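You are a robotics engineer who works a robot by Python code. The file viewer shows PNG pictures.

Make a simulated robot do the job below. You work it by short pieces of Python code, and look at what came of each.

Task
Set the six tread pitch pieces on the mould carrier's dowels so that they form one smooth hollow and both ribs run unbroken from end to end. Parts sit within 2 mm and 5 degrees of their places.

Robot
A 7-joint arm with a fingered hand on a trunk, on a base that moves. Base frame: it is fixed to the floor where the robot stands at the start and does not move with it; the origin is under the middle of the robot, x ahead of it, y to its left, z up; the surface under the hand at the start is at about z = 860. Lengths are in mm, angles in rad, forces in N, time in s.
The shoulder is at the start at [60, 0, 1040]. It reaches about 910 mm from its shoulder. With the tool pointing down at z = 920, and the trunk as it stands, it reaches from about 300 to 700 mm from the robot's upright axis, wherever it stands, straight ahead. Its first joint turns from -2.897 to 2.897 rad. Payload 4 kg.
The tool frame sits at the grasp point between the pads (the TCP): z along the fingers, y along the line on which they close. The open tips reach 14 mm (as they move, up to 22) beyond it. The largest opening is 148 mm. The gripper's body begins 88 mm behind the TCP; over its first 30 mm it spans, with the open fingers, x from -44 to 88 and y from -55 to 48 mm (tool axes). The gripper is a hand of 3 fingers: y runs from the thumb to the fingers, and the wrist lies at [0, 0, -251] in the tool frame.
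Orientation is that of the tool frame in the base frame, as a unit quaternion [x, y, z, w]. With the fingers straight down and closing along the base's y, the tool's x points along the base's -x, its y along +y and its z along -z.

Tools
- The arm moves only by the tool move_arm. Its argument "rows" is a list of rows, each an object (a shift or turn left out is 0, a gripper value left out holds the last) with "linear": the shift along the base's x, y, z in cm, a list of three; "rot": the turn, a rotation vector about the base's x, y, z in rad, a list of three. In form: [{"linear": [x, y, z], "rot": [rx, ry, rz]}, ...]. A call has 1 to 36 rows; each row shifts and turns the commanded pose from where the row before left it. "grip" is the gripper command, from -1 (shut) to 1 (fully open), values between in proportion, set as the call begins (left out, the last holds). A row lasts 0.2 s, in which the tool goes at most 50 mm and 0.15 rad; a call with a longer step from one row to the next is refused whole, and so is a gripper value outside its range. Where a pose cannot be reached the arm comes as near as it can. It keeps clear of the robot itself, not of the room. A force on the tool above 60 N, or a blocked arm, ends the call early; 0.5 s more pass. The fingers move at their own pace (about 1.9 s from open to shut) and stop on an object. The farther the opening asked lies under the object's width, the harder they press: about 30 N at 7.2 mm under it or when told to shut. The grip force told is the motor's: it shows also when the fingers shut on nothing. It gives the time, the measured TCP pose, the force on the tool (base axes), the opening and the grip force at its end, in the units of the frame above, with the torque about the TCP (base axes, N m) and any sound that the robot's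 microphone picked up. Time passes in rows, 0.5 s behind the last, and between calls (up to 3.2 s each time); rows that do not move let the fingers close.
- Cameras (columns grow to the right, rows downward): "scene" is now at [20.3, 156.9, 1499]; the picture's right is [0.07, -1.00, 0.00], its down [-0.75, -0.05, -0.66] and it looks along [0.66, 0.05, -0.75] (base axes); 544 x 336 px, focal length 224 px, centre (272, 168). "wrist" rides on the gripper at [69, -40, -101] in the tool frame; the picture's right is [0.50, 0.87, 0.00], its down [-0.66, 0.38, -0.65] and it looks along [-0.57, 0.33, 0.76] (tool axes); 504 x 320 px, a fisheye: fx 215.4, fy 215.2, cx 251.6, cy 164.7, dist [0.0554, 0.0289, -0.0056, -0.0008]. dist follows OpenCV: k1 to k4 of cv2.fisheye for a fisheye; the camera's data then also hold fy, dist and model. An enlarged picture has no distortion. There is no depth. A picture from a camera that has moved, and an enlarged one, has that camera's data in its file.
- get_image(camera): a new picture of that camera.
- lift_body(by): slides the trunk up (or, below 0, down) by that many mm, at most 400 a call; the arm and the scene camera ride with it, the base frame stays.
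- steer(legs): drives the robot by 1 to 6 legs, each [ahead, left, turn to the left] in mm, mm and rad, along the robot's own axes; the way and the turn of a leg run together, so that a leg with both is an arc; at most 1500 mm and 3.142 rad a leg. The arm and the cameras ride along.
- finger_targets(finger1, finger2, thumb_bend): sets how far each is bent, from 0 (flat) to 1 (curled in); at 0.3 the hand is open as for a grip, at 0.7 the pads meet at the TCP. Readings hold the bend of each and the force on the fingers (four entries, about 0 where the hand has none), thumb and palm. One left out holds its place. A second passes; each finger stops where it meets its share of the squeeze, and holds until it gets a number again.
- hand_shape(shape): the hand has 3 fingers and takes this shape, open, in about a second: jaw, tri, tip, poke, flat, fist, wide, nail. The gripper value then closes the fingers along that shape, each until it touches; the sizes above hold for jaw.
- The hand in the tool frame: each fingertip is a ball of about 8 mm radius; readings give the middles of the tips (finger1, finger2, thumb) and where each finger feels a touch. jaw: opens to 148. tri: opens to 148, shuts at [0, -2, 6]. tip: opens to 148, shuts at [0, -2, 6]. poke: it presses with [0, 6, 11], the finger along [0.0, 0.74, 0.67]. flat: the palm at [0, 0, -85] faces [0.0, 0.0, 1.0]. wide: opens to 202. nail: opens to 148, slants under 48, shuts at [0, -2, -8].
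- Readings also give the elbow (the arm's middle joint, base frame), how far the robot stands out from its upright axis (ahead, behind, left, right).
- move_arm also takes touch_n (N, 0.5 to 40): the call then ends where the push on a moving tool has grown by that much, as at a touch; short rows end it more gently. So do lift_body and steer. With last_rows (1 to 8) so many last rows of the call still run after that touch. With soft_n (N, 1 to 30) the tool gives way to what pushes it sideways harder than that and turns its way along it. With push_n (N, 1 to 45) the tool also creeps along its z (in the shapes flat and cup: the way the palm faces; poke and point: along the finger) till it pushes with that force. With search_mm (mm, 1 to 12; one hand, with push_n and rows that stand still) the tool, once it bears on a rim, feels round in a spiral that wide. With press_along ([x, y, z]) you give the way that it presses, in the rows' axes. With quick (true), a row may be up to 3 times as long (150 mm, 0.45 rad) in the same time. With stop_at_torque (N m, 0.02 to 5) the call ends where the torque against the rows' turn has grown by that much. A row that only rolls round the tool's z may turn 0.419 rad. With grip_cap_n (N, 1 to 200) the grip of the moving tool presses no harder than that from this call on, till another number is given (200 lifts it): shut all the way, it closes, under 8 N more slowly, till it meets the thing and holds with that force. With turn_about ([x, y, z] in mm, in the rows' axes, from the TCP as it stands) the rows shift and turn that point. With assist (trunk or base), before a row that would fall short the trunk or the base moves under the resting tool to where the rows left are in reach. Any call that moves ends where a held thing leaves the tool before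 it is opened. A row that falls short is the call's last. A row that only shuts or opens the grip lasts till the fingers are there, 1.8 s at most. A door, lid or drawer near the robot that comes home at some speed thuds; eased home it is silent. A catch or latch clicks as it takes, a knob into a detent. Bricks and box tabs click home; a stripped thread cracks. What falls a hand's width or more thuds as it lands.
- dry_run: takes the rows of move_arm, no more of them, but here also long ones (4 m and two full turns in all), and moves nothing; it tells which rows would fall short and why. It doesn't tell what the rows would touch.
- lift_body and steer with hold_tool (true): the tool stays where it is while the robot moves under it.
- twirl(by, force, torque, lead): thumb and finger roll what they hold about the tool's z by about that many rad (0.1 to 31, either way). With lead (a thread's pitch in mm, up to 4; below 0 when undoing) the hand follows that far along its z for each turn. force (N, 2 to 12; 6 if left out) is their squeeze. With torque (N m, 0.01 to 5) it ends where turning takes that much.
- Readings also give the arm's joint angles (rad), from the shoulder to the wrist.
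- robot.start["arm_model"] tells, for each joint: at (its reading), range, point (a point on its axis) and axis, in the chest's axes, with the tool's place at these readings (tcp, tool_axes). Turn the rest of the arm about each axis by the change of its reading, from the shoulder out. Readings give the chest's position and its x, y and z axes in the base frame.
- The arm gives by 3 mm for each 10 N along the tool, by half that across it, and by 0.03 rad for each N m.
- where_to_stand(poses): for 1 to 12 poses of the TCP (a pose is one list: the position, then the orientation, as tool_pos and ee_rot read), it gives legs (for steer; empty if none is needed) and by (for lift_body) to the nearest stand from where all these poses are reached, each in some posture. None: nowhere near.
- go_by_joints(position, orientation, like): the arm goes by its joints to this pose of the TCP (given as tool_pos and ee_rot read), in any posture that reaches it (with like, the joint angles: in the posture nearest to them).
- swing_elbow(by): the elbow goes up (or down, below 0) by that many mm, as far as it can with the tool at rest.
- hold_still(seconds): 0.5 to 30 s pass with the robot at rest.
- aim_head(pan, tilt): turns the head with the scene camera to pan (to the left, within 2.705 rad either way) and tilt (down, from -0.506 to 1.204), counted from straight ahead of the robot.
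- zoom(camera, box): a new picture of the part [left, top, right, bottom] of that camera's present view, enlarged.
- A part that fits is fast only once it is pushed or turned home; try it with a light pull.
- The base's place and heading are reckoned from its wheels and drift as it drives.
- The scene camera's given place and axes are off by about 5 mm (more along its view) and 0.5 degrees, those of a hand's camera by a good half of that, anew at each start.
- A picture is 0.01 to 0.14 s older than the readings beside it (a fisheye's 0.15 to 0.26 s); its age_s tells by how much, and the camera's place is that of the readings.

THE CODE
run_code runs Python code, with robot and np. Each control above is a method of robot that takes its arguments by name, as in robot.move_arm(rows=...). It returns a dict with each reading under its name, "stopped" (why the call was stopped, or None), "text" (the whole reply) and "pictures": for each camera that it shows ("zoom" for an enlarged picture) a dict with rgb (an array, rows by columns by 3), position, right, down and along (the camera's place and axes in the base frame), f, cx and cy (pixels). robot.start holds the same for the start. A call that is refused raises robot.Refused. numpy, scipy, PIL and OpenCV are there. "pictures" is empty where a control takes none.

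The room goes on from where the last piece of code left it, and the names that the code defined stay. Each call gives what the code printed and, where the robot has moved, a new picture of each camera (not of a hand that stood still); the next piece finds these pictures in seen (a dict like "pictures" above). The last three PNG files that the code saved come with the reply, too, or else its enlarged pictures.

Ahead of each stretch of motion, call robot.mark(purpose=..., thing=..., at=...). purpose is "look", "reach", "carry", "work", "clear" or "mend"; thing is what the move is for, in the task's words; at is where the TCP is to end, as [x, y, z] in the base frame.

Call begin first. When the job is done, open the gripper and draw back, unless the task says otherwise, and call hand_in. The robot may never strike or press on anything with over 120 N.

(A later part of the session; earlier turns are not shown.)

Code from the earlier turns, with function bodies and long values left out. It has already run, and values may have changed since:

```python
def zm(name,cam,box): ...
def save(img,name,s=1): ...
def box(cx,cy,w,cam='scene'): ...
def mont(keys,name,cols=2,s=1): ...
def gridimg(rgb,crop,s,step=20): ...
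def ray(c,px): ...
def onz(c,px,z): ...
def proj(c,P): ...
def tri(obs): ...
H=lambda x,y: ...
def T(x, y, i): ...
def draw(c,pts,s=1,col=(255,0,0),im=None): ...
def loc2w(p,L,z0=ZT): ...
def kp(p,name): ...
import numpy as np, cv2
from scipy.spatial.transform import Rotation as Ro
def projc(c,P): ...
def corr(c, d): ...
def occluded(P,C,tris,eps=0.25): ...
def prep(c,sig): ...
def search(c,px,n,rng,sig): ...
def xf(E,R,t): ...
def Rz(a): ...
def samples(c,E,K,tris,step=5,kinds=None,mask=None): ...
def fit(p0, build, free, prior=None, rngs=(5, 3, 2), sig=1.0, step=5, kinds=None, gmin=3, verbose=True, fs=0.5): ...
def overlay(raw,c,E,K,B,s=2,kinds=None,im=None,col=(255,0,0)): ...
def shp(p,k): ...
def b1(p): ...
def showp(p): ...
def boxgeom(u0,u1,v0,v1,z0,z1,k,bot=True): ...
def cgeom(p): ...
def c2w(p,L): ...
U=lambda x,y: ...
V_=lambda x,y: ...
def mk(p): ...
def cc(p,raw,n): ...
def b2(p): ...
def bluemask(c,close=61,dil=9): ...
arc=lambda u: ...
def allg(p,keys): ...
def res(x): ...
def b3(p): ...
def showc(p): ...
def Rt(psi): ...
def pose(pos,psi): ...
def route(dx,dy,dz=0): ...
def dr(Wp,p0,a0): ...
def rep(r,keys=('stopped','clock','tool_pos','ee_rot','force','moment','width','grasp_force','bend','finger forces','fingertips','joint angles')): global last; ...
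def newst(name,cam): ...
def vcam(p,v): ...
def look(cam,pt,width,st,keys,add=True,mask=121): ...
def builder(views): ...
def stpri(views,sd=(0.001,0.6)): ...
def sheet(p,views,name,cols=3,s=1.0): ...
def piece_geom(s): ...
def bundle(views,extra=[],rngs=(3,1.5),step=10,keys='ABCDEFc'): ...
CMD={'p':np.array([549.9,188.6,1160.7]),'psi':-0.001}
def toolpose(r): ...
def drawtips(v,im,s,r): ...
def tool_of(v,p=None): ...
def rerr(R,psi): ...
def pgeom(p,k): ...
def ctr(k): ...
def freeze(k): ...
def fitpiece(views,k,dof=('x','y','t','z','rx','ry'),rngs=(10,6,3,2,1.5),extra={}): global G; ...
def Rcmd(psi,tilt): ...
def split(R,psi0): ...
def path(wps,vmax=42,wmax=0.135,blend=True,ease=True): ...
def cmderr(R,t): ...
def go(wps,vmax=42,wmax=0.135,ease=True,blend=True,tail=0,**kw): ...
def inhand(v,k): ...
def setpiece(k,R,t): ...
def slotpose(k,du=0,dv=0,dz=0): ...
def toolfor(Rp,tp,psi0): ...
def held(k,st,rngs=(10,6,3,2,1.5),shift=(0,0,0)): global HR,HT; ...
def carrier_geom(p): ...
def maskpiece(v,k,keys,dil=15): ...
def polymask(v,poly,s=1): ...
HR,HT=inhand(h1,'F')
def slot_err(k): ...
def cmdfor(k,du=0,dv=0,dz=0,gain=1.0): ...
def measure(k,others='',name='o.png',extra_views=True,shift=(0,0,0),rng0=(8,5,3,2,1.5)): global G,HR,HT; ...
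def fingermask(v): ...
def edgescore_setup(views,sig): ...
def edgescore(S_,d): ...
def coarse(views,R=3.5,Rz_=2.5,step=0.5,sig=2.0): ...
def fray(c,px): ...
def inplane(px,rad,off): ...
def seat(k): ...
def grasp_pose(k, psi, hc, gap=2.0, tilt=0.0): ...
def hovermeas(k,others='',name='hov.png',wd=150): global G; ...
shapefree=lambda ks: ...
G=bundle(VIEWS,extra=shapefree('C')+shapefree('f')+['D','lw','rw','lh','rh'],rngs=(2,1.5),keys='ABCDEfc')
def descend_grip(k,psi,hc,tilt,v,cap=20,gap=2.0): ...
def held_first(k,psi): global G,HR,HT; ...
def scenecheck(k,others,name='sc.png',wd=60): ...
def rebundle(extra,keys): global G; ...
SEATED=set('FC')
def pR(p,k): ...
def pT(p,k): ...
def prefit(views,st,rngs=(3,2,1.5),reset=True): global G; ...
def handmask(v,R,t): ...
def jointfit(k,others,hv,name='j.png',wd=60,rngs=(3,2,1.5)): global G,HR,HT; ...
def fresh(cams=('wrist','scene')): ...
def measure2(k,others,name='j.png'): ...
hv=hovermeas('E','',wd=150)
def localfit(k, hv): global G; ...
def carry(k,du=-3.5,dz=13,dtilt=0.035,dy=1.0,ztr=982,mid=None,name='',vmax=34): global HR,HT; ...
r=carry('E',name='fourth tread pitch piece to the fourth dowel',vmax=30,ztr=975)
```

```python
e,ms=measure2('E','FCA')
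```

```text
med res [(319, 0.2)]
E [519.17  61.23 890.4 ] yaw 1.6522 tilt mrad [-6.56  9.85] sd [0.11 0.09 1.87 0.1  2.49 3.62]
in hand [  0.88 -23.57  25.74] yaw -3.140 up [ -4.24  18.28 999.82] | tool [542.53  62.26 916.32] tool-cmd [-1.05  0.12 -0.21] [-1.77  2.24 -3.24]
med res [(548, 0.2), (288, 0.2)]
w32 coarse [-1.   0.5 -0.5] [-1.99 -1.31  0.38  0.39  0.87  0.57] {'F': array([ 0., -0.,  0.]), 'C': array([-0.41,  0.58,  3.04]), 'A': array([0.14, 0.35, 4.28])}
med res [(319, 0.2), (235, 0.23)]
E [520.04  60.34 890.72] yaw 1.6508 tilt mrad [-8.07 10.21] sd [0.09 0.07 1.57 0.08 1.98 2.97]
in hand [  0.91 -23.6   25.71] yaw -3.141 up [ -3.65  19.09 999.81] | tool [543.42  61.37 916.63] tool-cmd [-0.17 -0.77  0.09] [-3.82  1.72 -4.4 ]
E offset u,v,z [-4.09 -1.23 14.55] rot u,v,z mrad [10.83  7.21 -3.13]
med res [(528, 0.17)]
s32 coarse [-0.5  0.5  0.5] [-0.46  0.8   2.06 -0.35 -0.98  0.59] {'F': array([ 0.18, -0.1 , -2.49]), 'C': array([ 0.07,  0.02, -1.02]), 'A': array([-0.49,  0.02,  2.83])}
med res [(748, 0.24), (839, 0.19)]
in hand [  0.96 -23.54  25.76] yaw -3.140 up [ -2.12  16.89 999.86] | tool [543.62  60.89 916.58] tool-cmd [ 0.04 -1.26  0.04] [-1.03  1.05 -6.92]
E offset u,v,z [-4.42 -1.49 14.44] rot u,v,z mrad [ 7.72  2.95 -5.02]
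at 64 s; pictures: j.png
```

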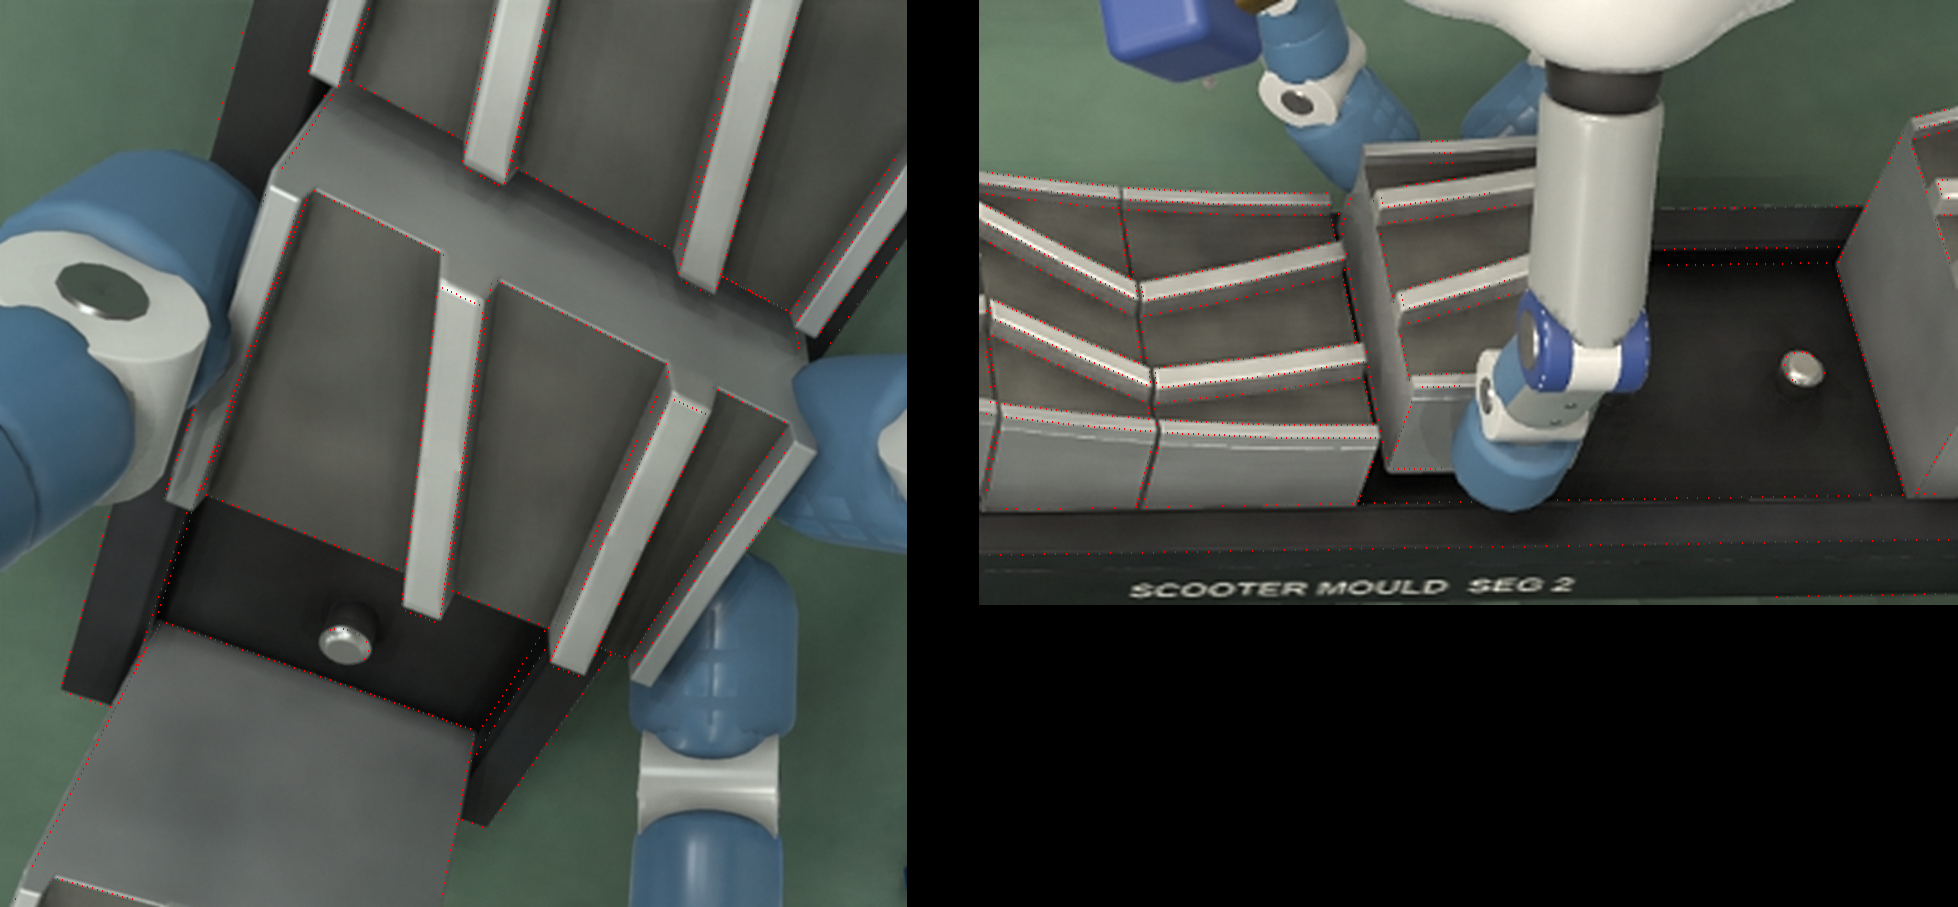

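```python
def insert(k,du=0.1,gain=0.8,top=10.5,end=-2.0,touch=8):
    w1=cmdfor(k,du=du,dz=top,gain=gain); w2=cmdfor(k,du=du,dz=end,gain=gain)
    return go([w1,w2],vmax=2.1,wmax=0.015,blend=False,ease=False,touch_n=touch,tail=3)
r=insert('E')
```

```text
stopped: None | clock: 66.6 | tool_pos: [542.4, 66.7, 903.8] | ee_rot: [0.676, 0.737, 0.005, 0.008] | force: [1.0, -0.7, 1.1] | moment: [-0.01, 0.11, -0.01] | width: 51.9 | grasp_force: 19.3 | bend: [0.66, 0.66, 0.48] | finger forces: [9.8, 9.9, 0.0, 0.0, 19.6, 0.0] | fingertips: [[11.8, 10.3, 6.0], [-11.7, 10.6, 5.4], [-0.1, -54.4, 8.2]] | joint angles: [0.18, 0.251, 0.192, 2.115, -0.072, 0.764, -0.031]
   mean force : [-0.27, -0.23, 1.25]
   touch : [[12.0, 5.0, 6.1], [-11.9, 4.9, 6.4], [0.0, -51.0, 7.1]]
   joints allow a turn about the tool's z of : [4.014, -3.84]
rows 12 cmd {'p': array([541.57,  66.54, 900.24]), 'psi': np.float64(-1.4833455068971368), 'tilt': array([0.02, 0.  , 0.  ])} meas-cmd [0.83 0.16 3.56] [-7.28 -2.34 -1.23]
at 67 s; pictures: scene, wrist
```

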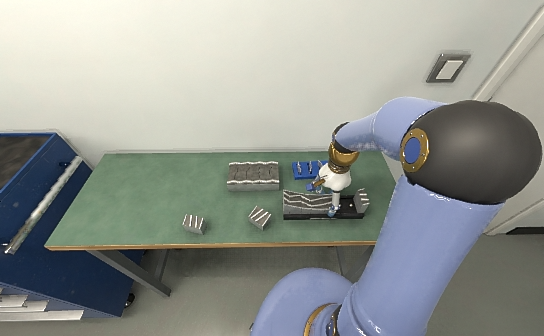

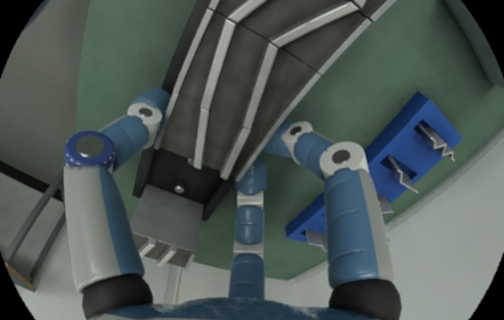

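```python
e,ms=measure2('E','FCA')
```

```text
med res [(281, 0.26)]
E [517.36  64.55 877.12] yaw 1.6535 tilt mrad [-19.06   3.6 ] sd [0.12 0.15 2.13 0.12 3.84 3.91]
in hand [  0.8  -23.95  25.3 ] yaw 3.138 up [-16.41  20.55 999.65] | tool [540.9   65.85 902.78] tool-cmd [-0.66 -0.69  2.54] [-4.77  0.76 -0.82]
med res [(510, 0.2), (298, 0.25)]
w33 coarse [-1.5  0.5  1.5] [-0.91  1.36  0.09  0.57 -0.2   1.22] {'F': array([ 0., -0.,  0.]), 'C': array([0.08, 0.31, 0.22]), 'A': array([0.08, 0.31, 4.78])}
med res [(280, 0.26), (200, 0.27)]
E [518.43  64.36 876.14] yaw 1.6546 tilt mrad [-19.48   2.51] sd [0.1  0.12 1.77 0.09 3.15 3.21]
in hand [  0.81 -23.97  25.28] yaw 3.138 up [-16.67  20.91 999.64] | tool [541.95  65.67 901.82] tool-cmd [ 0.39 -0.87  1.58] [-4.9  -0.65 -0.01]
E offset u,v,z [ 0.05  0.03 -0.02] rot u,v,z mrad [ 4.12 19.2   0.68]
med res [(544, 0.18)]
s33 coarse [-2.   1.   2.5] [ 0.13 -0.26  1.42  0.57 -0.41  0.59] {'F': array([ 0.05, -0.33,  0.54]), 'C': array([ 0.02,  0.13, -3.31]), 'A': array([0.29, 0.25, 3.14])}
med res [(780, 0.21), (851, 0.18)]
in hand [  0.71 -23.89  25.38] yaw 3.139 up [-17.19  19.09 999.67] | tool [541.95  65.84 901.8 ] tool-cmd [ 0.39 -0.7   1.55] [-5.9  -0.32 -0.46]
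E offset u,v,z [ 0.11 -0.05 -0.14] rot u,v,z mrad [ 2.74 20.67  0.74]
at 67 s; pictures: j.png
```

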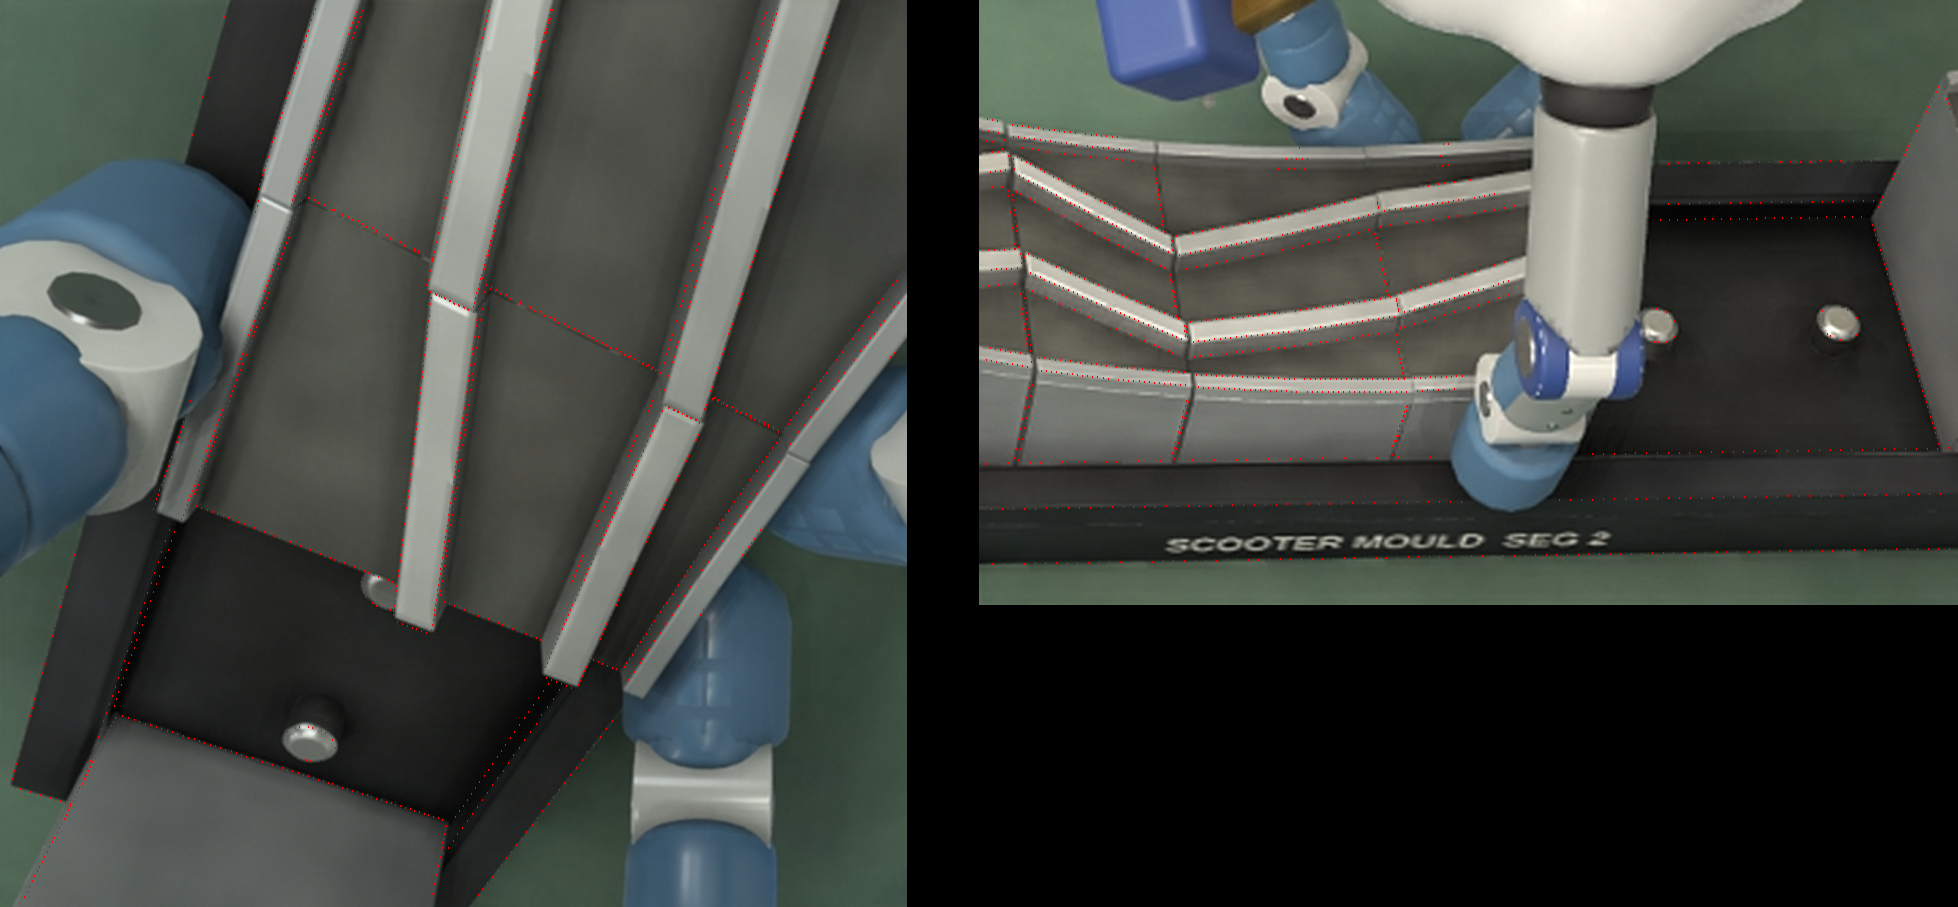

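```python
robot.mark(purpose='clear',thing='fourth tread pitch piece',at=[float(x) for x in CMD['p']+[3,0,60]])
r=robot.finger_targets(finger1=0.565,finger2=0.565,thumb_bend=0.30); rep(r)
SEATED.add('E')
gp=grasp_pose('D',G['Dt'],23,gap=2.0,tilt=-0.03); print(gp)
p0=CMD['p'].copy(); a0=CMD['psi']
wps=[(p0+[3,0,35],a0),(p0+[4,8,75],a0+0.04),(np.r_[p0[:2]+[-25,110],980],a0+0.45),(np.r_[gp[0][:2]+[0,-12],965],gp[1]-0.05,gp[2]),(np.r_[gp[0][:2],930],gp[1],gp[2])]
rows,_=path(wps,vmax=36); t_=robot.dry_run(rows=rows)['text']; print(len(rows),t_)
if t_.startswith('every row') and max(r['finger forces'])<1:
    robot.mark(purpose='reach',thing='fifth tread pitch piece (wide, rising)',at=[float(x) for x in gp[0]])
    r=go(wps,vmax=36,tail=2)
```

```text
stopped: None | clock: 67.9 | tool_pos: [540.6, 65.9, 902.5] | ee_rot: [0.676, 0.737, 0.005, 0.009] | force: [-0.2, 0.0, 0.6] | moment: [0.0, 0.02, 0.01] | width: 84.0 | grasp_force: 0.1 | bend: [0.56, 0.56, 0.33] | finger forces: [0.0, 0.0, 0.0, 0.0, 0.0, 0.1] | fingertips: [[29.4, 17.6, 6.3], [-29.3, 16.4, 5.8], [0.3, -77.4, 7.6]] | joint angles: [0.18, 0.251, 0.192, 2.119, -0.072, 0.759, -0.031]
   mean force : [0.24, -0.05, 0.2]
(array([477.49, 304.14, 889.15]), np.float64(-0.5591186141235871), array([-0.03,  0.  ,  0.  ]))
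11 every row is in reach
fingertips at the last pose, as now bent (base frame): [[461.0, 334.0, 924.0], [510.0, 303.0, 924.0], [436.0, 238.0, 925.0]]
stopped: None | clock: 70.6 | tool_pos: [479.5, 304.4, 930.0] | ee_rot: [0.278, 0.961, -0.014, -0.002] | force: [0.3, 0.4, -0.7] | moment: [-0.01, 0.01, 0.01] | width: 92.7 | grasp_force: 0.1 | bend: [0.56, 0.56, 0.3] | finger forces: [0.0, 0.0, 0.0, 0.0, 0.0, 0.0] | fingertips: [[29.4, 17.6, 6.3], [-29.3, 16.4, 5.8], [-0.4, -86.9, 5.1]] | joint angles: [-0.211, 0.293, 0.51, 1.988, -0.188, 0.932, -0.19]
   mean force : [0.58, 0.61, -0.46]
   joints allow a turn about the tool's z of : [3.316, -3.665]
rows 13 cmd {'p': array([477.49, 304.14, 930.  ]), 'psi': np.float64(-0.5591186141235871), 'tilt': array([-0.03,  0.  ,  0.  ])} meas-cmd [2.01 0.26 0.  ] [-0.4  -4.4  -4.01]
at 71 s; pictures: scene, wrist
```

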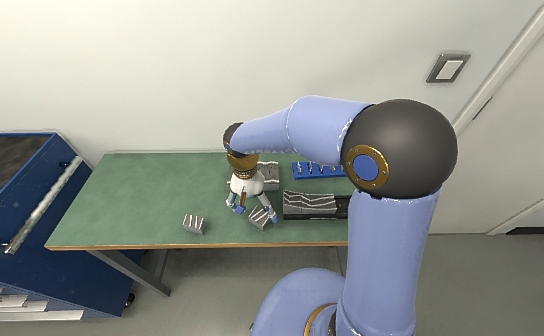

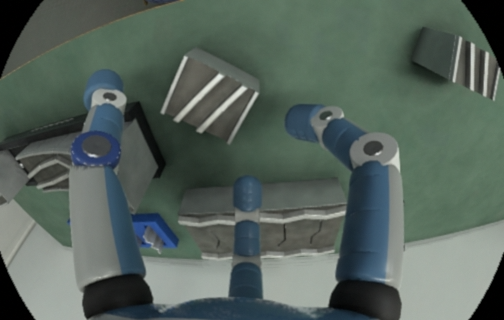

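```python
hv=hovermeas('D','',wd=150); localfit('D',hv)
```

```text
med res [(269, 0.34)]
w34 coarse [-1.   0.5  1.5] [-1.53 -0.6  -0.33 -0.28  0.21  0.61] {}
med res [(323, 0.22), (509, 0.27), (301, 0.27), (322, 0.32), (135, 0.24), (315, 0.37)]
D [460.87 277.63  -0.56  41.31  28.29  37.27  -0.4   16.53 -15.09   2.81]
tool-cmd [ 3.12 -0.05 -0.34] [ 0.61 -2.62 -4.23]
at 71 s; pictures: hov.png
```

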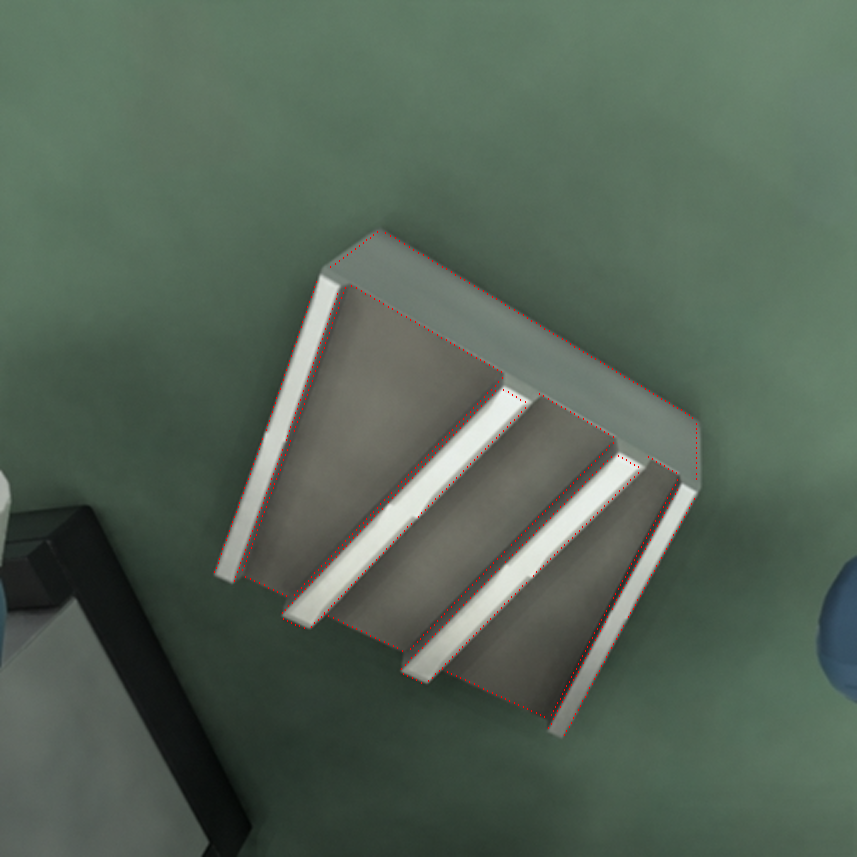

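```python
r=descend_grip('D',G['Dt'],22.5,-0.03,hv)
if r['stopped'] is None and max(r['finger forces'])<1.5:
    r=robot.finger_targets(finger1=0.67,finger2=0.67,thumb_bend=0.52); rep(r)
```

```text
grasp (array([477.4 , 304.18, 888.65]), np.float64(-0.556784817945065), array([-0.03,  0.  ,  0.  ])) cmd [475.22 304.22 888.89]
stopped: None | clock: 72.7 | tool_pos: [475.4, 304.0, 888.9] | ee_rot: [0.273, 0.962, -0.014, -0.004] | force: [-0.1, -0.1, 0.3] | moment: [-0.02, 0.02, 0.01] | width: 92.7 | grasp_force: 0.0 | bend: [0.56, 0.56, 0.3] | finger forces: [0.0, 0.0, 0.0, 0.0, 0.1, 0.1] | fingertips: [[29.4, 17.6, 6.3], [-29.3, 16.4, 5.8], [0.1, -86.0, 4.7]] | joint angles: [-0.209, 0.367, 0.52, 2.046, -0.258, 0.819, -0.131]
   joints allow a turn about the tool's z of : [4.363, -3.665]
rows 5 cmd {'p': array([475.22, 304.22, 888.89]), 'psi': np.float64(-0.556784817945065), 'tilt': array([-0.03,  0.  ,  0.  ])} meas-cmd [ 0.18 -0.22  0.01] [ 0.78 -0.42  3.76]
stopped: None | clock: 74.0 | tool_pos: [475.3, 303.9, 888.9] | ee_rot: [0.273, 0.962, -0.014, -0.004] | force: [0.0, -0.9, 0.4] | moment: [0.03, -0.01, 0.01] | width: 53.6 | grasp_force: 9.4 | bend: [0.65, 0.65, 0.5] | finger forces: [4.8, 4.4, 0.0, 0.0, 10.0, 0.0] | fingertips: [[12.9, 10.9, 7.2], [-13.2, 10.6, 7.0], [-0.5, -57.2, 9.4]] | joint angles: [-0.209, 0.365, 0.52, 2.047, -0.258, 0.819, -0.133]
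   mean force : [0.07, -0.62, -0.25]
   touch : [[12.8, 5.4, 7.5], [-13.9, 5.5, 7.1], [0.3, -51.4, 5.7]]
at 74 s; pictures: scene, wrist
```

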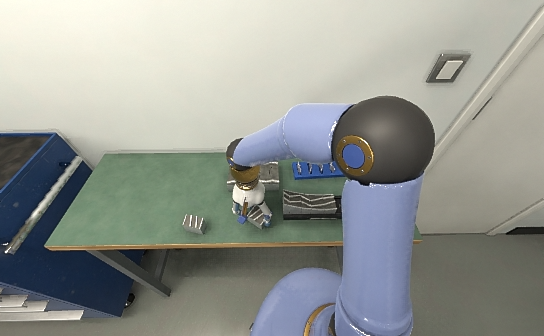

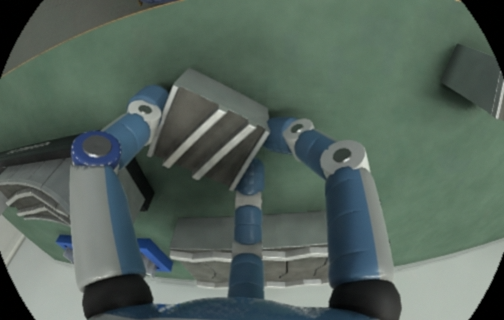

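```python
v=held_first('D',CMD['psi'])
```

```text
med res [(390, 0.19)]
D [461.9  283.21 860.86] yaw -0.5618 tilt mrad [-20.75  17.33] sd [0.09 0.11 1.83 0.1  3.66 2.25]
0.02 [-2. -1.  0.] 526.1469443587107
med res [(390, 0.19)]
D [461.89 283.19 860.87] yaw -0.5620 tilt mrad [-21.25  17.53] sd [0.09 0.11 1.82 0.1  3.61 2.23]
0.07 [-3. -1.  0.] 526.3691047710593
med res [(392, 0.19)]
D [461.88 283.18 860.88] yaw -0.5622 tilt mrad [-21.83  17.77] sd [0.09 0.11 1.81 0.1  3.58 2.22]
0.12 [-3. -1. -2.] 526.4639000878443
in hand [  0.42 -25.06  29.42] yaw -0.009 up [  4.47   0.9  999.99] | tool [475.79 304.96 889.61] tool-cmd [0.57 0.74 0.73] [ 2.11 -2.27  3.67]
at 74 s; pictures: held.png
```

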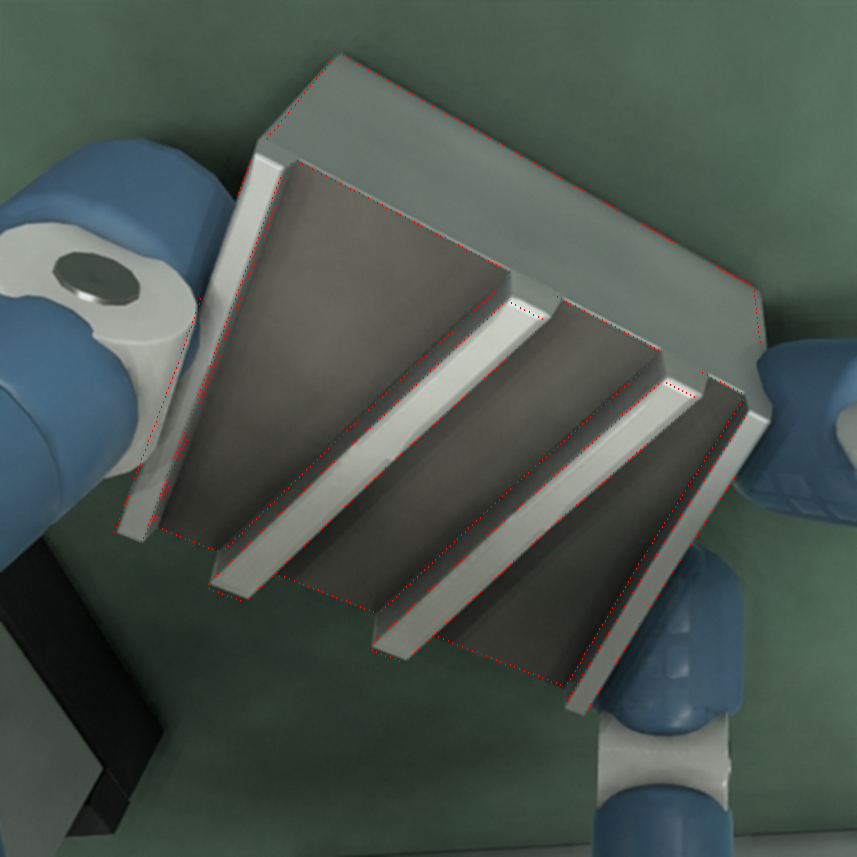

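```python
r=carry('D',name='fifth tread pitch piece to the fifth dowel',vmax=32,dtilt=0.03,dy=1.5,
   mid=lambda p0,a0,h:[(np.r_[p0[:2]+[2,-8],988],a0-0.05),(np.r_[p0[:2]+[35,-130],988],a0-0.55),(np.r_[h[0][:2],980],h[1],h[2])])
```

```text
hover (array([545.19,  23.81, 918.72]), np.float64(-1.4785982340427233), array([ 0.03, -0.  ,  0.  ]))
15 every row is in reach
fingertips at the last pose, as now bent (base frame): [[555.0, 38.0, 912.0], [557.0, 12.0, 913.0], [488.0, 18.0, 908.0]]
stopped: None | clock: 77.7 | tool_pos: [543.9, 23.0, 918.4] | ee_rot: [0.675, 0.737, 0.011, 0.012] | force: [-0.4, -0.4, -2.1] | moment: [0.01, -0.05, 0.01] | width: 52.1 | grasp_force: 20.6 | bend: [0.66, 0.66, 0.49] | finger forces: [10.2, 10.0, 0.1, 0.0, 20.3, 0.1] | fingertips: [[11.8, 10.1, 7.6], [-12.4, 9.5, 6.8], [0.7, -55.6, 7.8]] | joint angles: [0.26, 0.22, 0.15, 2.093, -0.042, 0.799, -0.176]
   mean force : [0.45, 0.08, -2.27]
   touch : [[11.7, 5.8, 6.8], [-11.9, 5.2, 6.0], [0.2, -51.1, 7.0]]
   joints allow a turn about the tool's z of : [3.316, -3.84]
rows 18 cmd {'p': array([545.19,  23.81, 918.72]), 'psi': np.float64(-1.4785982340427233), 'tilt': array([ 0.03, -0.  ,  0.  ])} meas-cmd [-1.29 -0.81 -0.32] [ 1.76 -1.4  -4.41]
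at 78 s; pictures: scene, wrist
```

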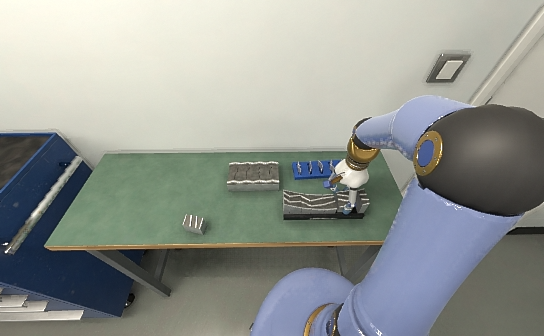

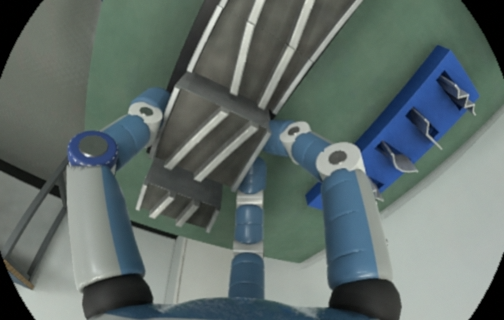

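```python
e,ms=measure2('D','CAE')
```

```text
med res [(422, 0.35)]
D [519.53  21.45 889.64] yaw -1.4924 tilt mrad [-10.72  -6.9 ] sd [0.12 0.09 1.84 0.09 2.62 3.44]
in hand [  0.07 -24.77  28.53] yaw -0.010 up [ -8.56  27.25 999.59] | tool [543.25  23.58 918.97] tool-cmd [-1.95 -0.23  0.25] [ 1.93 -2.11 -3.01]
med res [(573, 0.27), (273, 0.34)]
w36 coarse [-1.5  1.   0.5] [ 1.47  0.32 -1.74  0.59  0.97  1.31] {'C': array([-0.,  0.,  0.]), 'A': array([0.26, 0.25, 4.53]), 'E': array([0.81, 0.48, 3.06])}
med res [(420, 0.34), (265, 0.39)]
D [520.72  20.57 889.32] yaw -1.4916 tilt mrad [-11.61  -1.86] sd [0.1  0.07 1.54 0.08 2.15 2.87]
in hand [  0.05 -24.89  28.45] yaw -0.011 up [ -9.77  30.86 999.48] | tool [544.6   22.75 918.54] tool-cmd [-0.59 -1.06 -0.18] [ 2.57 -0.53 -1.46]
D offset u,v,z [-4.78  1.4  13.16] rot u,v,z mrad [-0.91 11.72 -3.89]
med res [(548, 0.15)]
s36 coarse [ 0.  -0.5 -0.5] [-0.05  0.47  1.64 -0.03 -0.56  0.98] {'C': array([-0.,  0., -0.]), 'A': array([-0.15,  0.08,  4.22]), 'E': array([0.1 , 0.39, 2.17])}
med res [(875, 0.35), (894, 0.19)]
in hand [  0.61 -24.71  28.43] yaw -0.008 up [  4.35  24.94 999.68] | tool [544.67  22.44 918.47] tool-cmd [-0.52 -1.38 -0.26] [ 5.11 -2.49 -0.64]
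D offset u,v,z [-4.49  1.11 13.06] rot u,v,z mrad [-8.87 -4.81  0.86]
at 78 s; pictures: j.png
```

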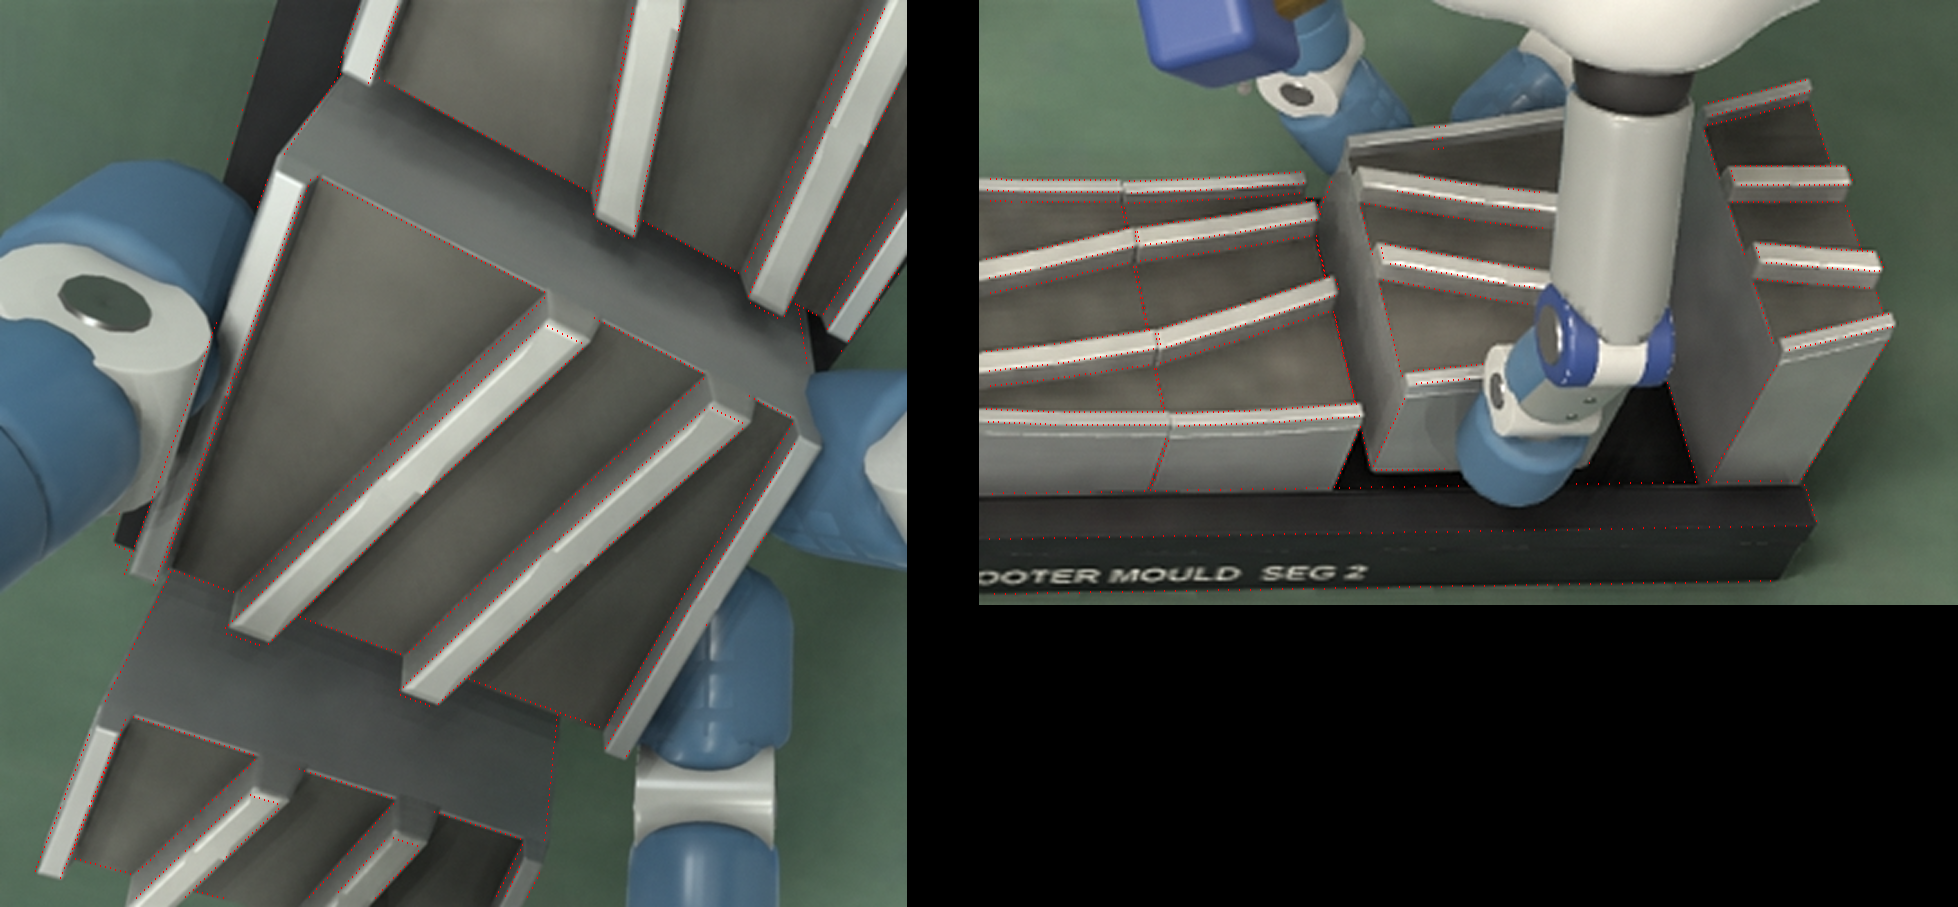

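```python
r=insert('D',du=0.3,gain=0.5)
```

```text
stopped: stopped in row 8: the force on the tool changed by as much as was asked; the commanded pose now lies on the row's line, as far along as the tool got | clock: 79.8 | tool_pos: [545.9, 27.9, 913.5] | ee_rot: [0.674, 0.738, 0.008, 0.01] | force: [0.4, -0.6, 0.1] | moment: [-0.03, 0.0, 0.01] | width: 52.1 | grasp_force: 20.2 | bend: [0.66, 0.66, 0.49] | finger forces: [10.3, 10.1, 0.1, 0.0, 20.3, 0.0] | fingertips: [[11.8, 10.1, 7.6], [-12.4, 9.5, 6.8], [0.7, -55.6, 7.8]] | joint angles: [0.244, 0.239, 0.154, 2.086, -0.049, 0.796, -0.154]
   touch : [[12.3, 4.4, 5.8], [-12.0, 4.8, 5.5], [0.8, -50.9, 7.5]]
   joints allow a turn about the tool's z of : [3.316, -3.84]
   stopped in row 8 : the force on the tool changed by as much as was asked; the commanded pose now lies on the row's line, as far along as the tool got
STOPPED clock: 79.8
tool_pos: [545.9, 27.9, 913.5]
ee_rot: [0.674, 0.738, 0.008, 0.01]
force: [0.4, -0.6, 0.1]
moment: [-0.03, 0.0, 0.01]
width: 52.1
grasp_force: 20.2
shape: fingers
bend: [0.66, 0.66, 0.49]
finger forces: [10.3, 10.1, 0.1, 0.0, 20.3, 0.0]
fingertips: [[11.8, 10.1, 7.6], [-12.4, 9.5, 6.8], [0.7, -55.6, 7.8]]
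touch: [[12.3, 4.4, 5.8], [-12.0, 4.8, 5.5], [0.8, -50.9, 7.5]]
joint angles: [0.244, 0.239, 0.154, 2.086, -0.049, 0.796, -0.154]
elbow: [280.8, 50.6, 1358.8]
joints allow a turn about the tool's z of: [3.316, -3.84]
trunk travel left (down, up): [-475.0, 115.0]
robot x, y, heading: [106.8, 71.2, -0.001]
stands out: [487.0, 343.0, 333.0, 322.0]
chest position: [105.8, 70.4, 1039.0]
chest axes: [[1.0, -0.0012, -0.0001], [0.0012, 1.0, 0.0], [0.0001, 0.0, 1.0]]
head pan, tilt: [0.072, 0.852]
stopped in row 8: the force on the tool changed by as much as was asked; the commanded pose now lies on the row's line, as far along as the tool got
rows 12 cmd {'p': array([545.19,  23.81, 918.72]), 'psi': np.float64(-1.4785982340427233), 'tilt': array([ 0.03, -0.  ,  0.  ])} meas-cmd [ 0.71  4.09 -5.22] [-0.02  5.6  -1.61]
at 80 s; pictures: scene, wrist
```

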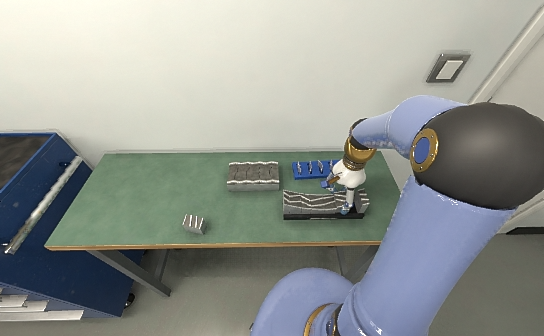

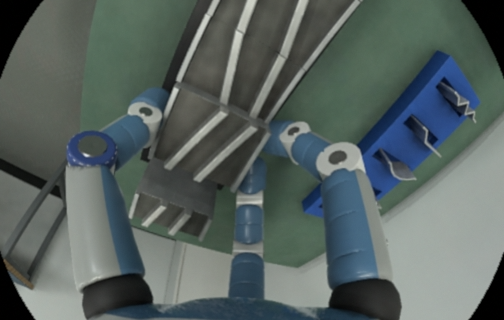

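```python
e,ms=measure2('D','CAE')
```

```text
med res [(392, 0.35)]
D [521.58  26.85 884.16] yaw -1.4900 tilt mrad [-7.16 -1.55] sd [0.13 0.17 2.02 0.1  4.37 3.77]
in hand [  0.24 -24.86  28.17] yaw -0.009 up [ -3.92  22.84 999.73] | tool [545.67  28.88 912.91] tool-cmd [ 0.48  5.06 -5.81] [ 0.46  7.23 -2.11]
med res [(523, 0.22), (220, 0.21)]
w37 coarse [-1.5  1.   0.5] [ 2.56  0.01 -1.54  0.81  1.24  0.5 ] {'C': array([-0., -0.,  0.]), 'A': array([0.3 , 0.22, 4.88]), 'E': array([0.65, 0.39, 4.67])}
med res [(388, 0.36), (237, 0.35)]
D [522.61  26.55 884.54] yaw -1.4904 tilt mrad [-5.06  4.33] sd [0.11 0.14 1.71 0.08 3.79 3.27]
in hand [  0.3  -24.99  28.09] yaw -0.011 up [ -2.98  26.36 999.65] | tool [546.91  28.51 913.17] tool-cmd [ 1.72  4.7  -5.55] [ 1.94  9.52 -0.9 ]
D offset u,v,z [ 1.02 -0.99  8.38] rot u,v,z mrad [ 4.73  4.69 -2.73]
med res [(555, 0.14)]
s37 coarse [-0.5  0.   0.5] [-0.83  0.3   1.24 -0.76 -1.06 -0.6 ] {'C': array([-0., -0., -0.]), 'A': array([0.04, 0.13, 4.69]), 'E': array([0.13, 0.41, 1.03])}
med res [(837, 0.28), (911, 0.16)]
in hand [  0.04 -24.58  28.37] yaw -0.007 up [ -5.65  15.65 999.86] | tool [546.87  28.41 913.2 ] tool-cmd [ 1.68  4.59 -5.53] [3.15 8.   0.02]
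D offset u,v,z [ 0.67 -1.4   8.1 ] rot u,v,z mrad [-7.62  6.18  1.89]
at 80 s; pictures: j.png
```

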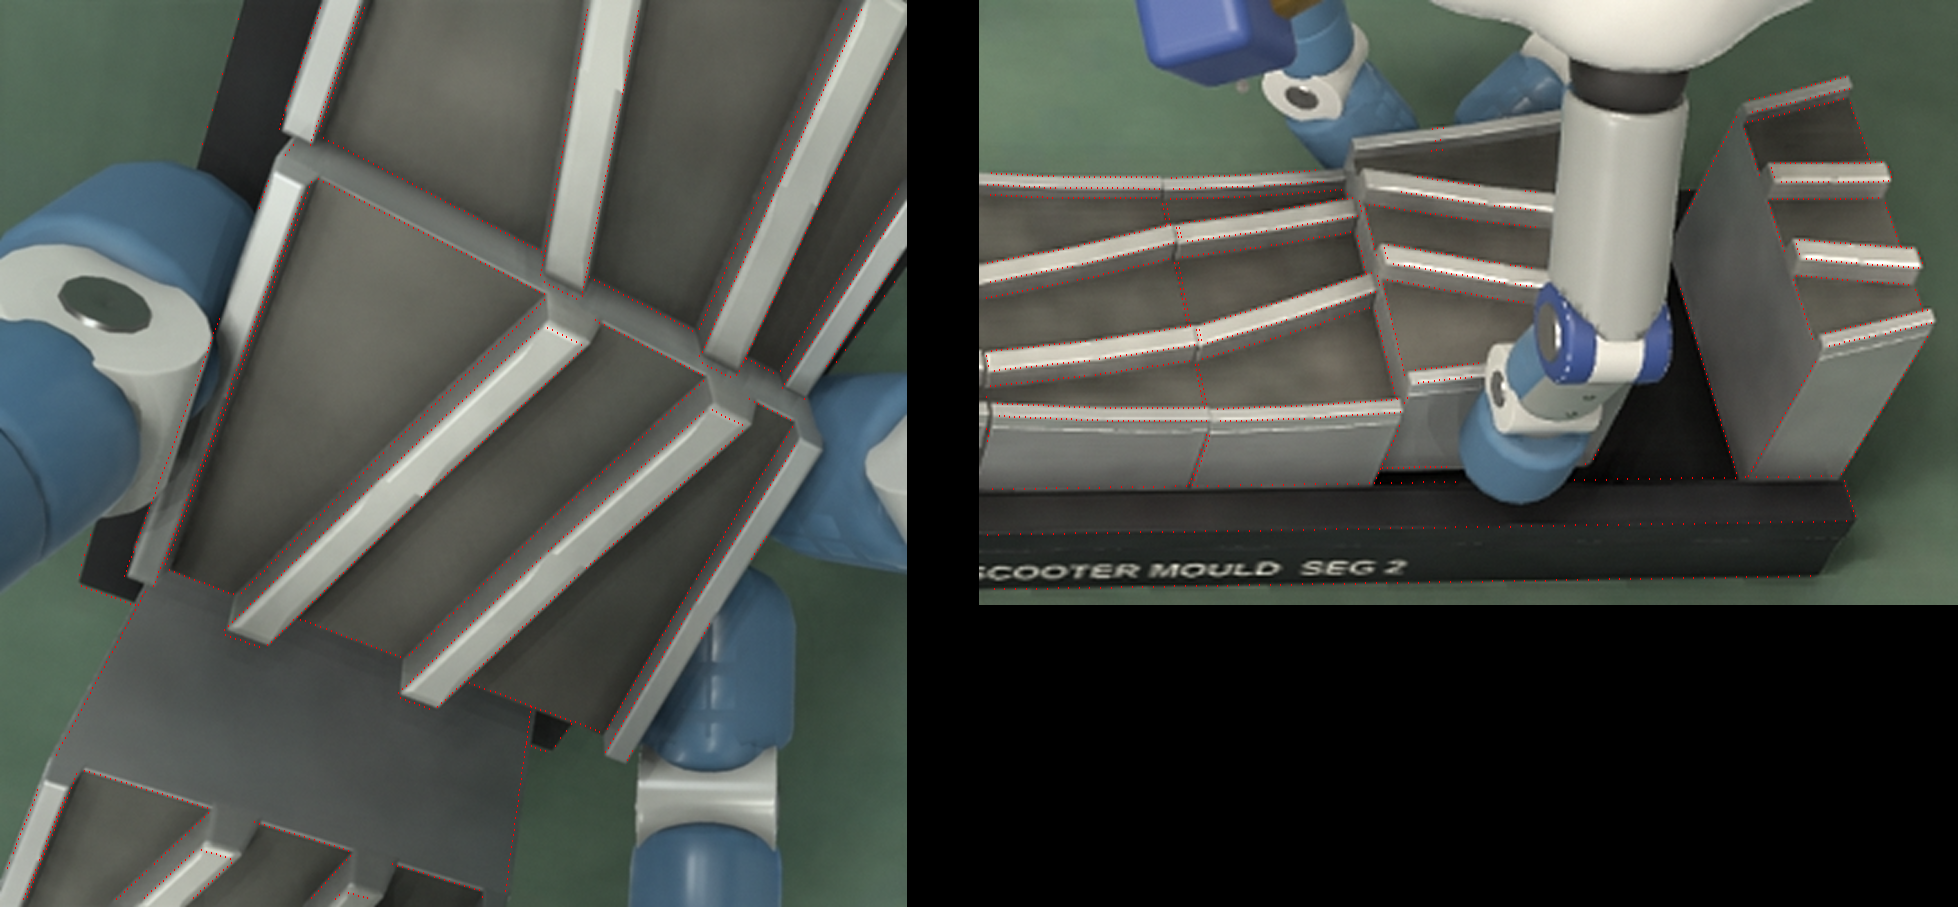

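```python
R,t=toolpose(last); CMD['psi'],CMD['tilt']=split(R,CMD['psi']); CMD['p']=np.array([546.0,28.5,913.2])
robot.mark(purpose='mend',thing='fifth tread pitch piece onto the fifth dowel',at=[544.6,27.7,903.5])
w1=cmdfor('D',du=0.0,dv=0.15,dz=8.6,gain=0.0); w2=cmdfor('D',du=0.0,dv=0.15,dz=-2.0,gain=0.0)
rows1,_=path([w1],vmax=1.0,ease=False)
r=go([w1],vmax=1.0,ease=False,tail=3)
```

```text
stopped: None | clock: 80.9 | tool_pos: [545.5, 27.3, 913.1] | ee_rot: [0.674, 0.739, 0.008, 0.01] | force: [-0.4, -0.1, -1.8] | moment: [0.01, -0.02, 0.0] | width: 52.1 | grasp_force: 19.8 | bend: [0.66, 0.66, 0.49] | finger forces: [10.2, 10.1, 0.1, 0.0, 20.5, 0.0] | fingertips: [[11.8, 10.1, 7.6], [-12.4, 9.5, 6.8], [0.7, -55.6, 7.8]] | joint angles: [0.248, 0.237, 0.152, 2.091, -0.049, 0.791, -0.157]
   mean force : [-0.61, 0.48, -1.7]
   touch : [[12.3, 5.0, 7.8], [-12.2, 4.8, 5.7], [0.4, -50.9, 6.5]]
   joints allow a turn about the tool's z of : [3.316, -3.84]
rows 5 cmd {'p': array([544.51,  27.71, 913.7 ]), 'psi': np.float64(-1.4802067712913716), 'tilt': array([ 0.03, -0.  ,  0.  ])} meas-cmd [ 0.99 -0.41 -0.6 ] [-0.02  0.02  1.35]
at 81 s; pictures: scene, wrist
```

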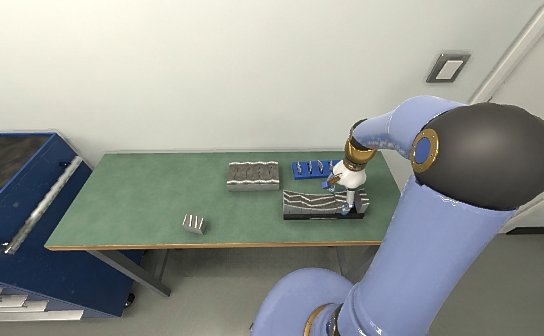

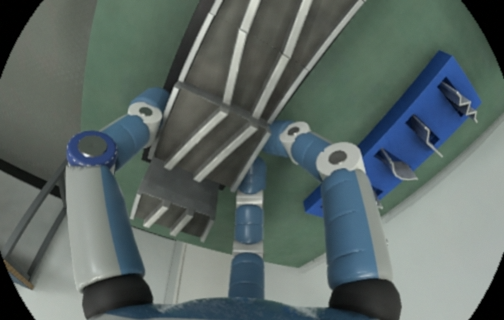

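```python
e,ms=measure2('D','CAE')
```

```text
med res [(388, 0.36)]
D [520.55  25.72 884.1 ] yaw -1.4903 tilt mrad [-5.26 -1.23] sd [0.15 0.17 2.06 0.1  4.35 4.11]
in hand [  0.27 -24.88  28.28] yaw -0.009 up [ -2.49  22.3  999.75] | tool [544.69  27.71 912.95] tool-cmd [ 0.18  0.01 -0.75] [ 0.91  2.35 -0.67]
med res [(549, 0.25), (206, 0.23)]
w38 coarse [-1.   0.   0.5] [ 1.61  0.83 -0.37  0.66  0.65  0.92] {'C': array([ 0., -0., -0.]), 'A': array([0.08, 0.1 , 1.47]), 'E': array([0.67, 0.38, 2.96])}
med res [(384, 0.37), (236, 0.37)]
D [521.63  25.53 883.75] yaw -1.4897 tilt mrad [-0.95  1.39] sd [0.12 0.15 1.74 0.08 3.77 3.51]
in hand [  0.37 -24.94  28.26] yaw -0.010 up [  0.48  24.05 999.71] | tool [545.86  27.39 912.57] tool-cmd [ 1.35 -0.31 -1.13] [2.42 2.97 0.18]
D offset u,v,z [0.08 0.07 7.59] rot u,v,z mrad [ 1.47  0.83 -2.  ]
med res [(547, 0.15)]
s38 coarse [-1.5  0.5  1.5] [-0.31  0.44  1.37 -0.06 -0.7   0.98] {'C': array([ 0., -0.,  0.]), 'A': array([-0.11,  0.12,  3.99]), 'E': array([-0.02,  0.38,  3.53])}
med res [(812, 0.29), (912, 0.16)]
in hand [  0.07 -24.7   28.4 ] yaw -0.008 up [ -5.59  17.27 999.84] | tool [545.81  27.79 912.68] tool-cmd [ 1.3   0.09 -1.02] [-0.5   1.73  1.37]
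D offset u,v,z [ 0.07 -0.19  7.55] rot u,v,z mrad [-6.36  9.85  0.68]
at 81 s; pictures: j.png
```

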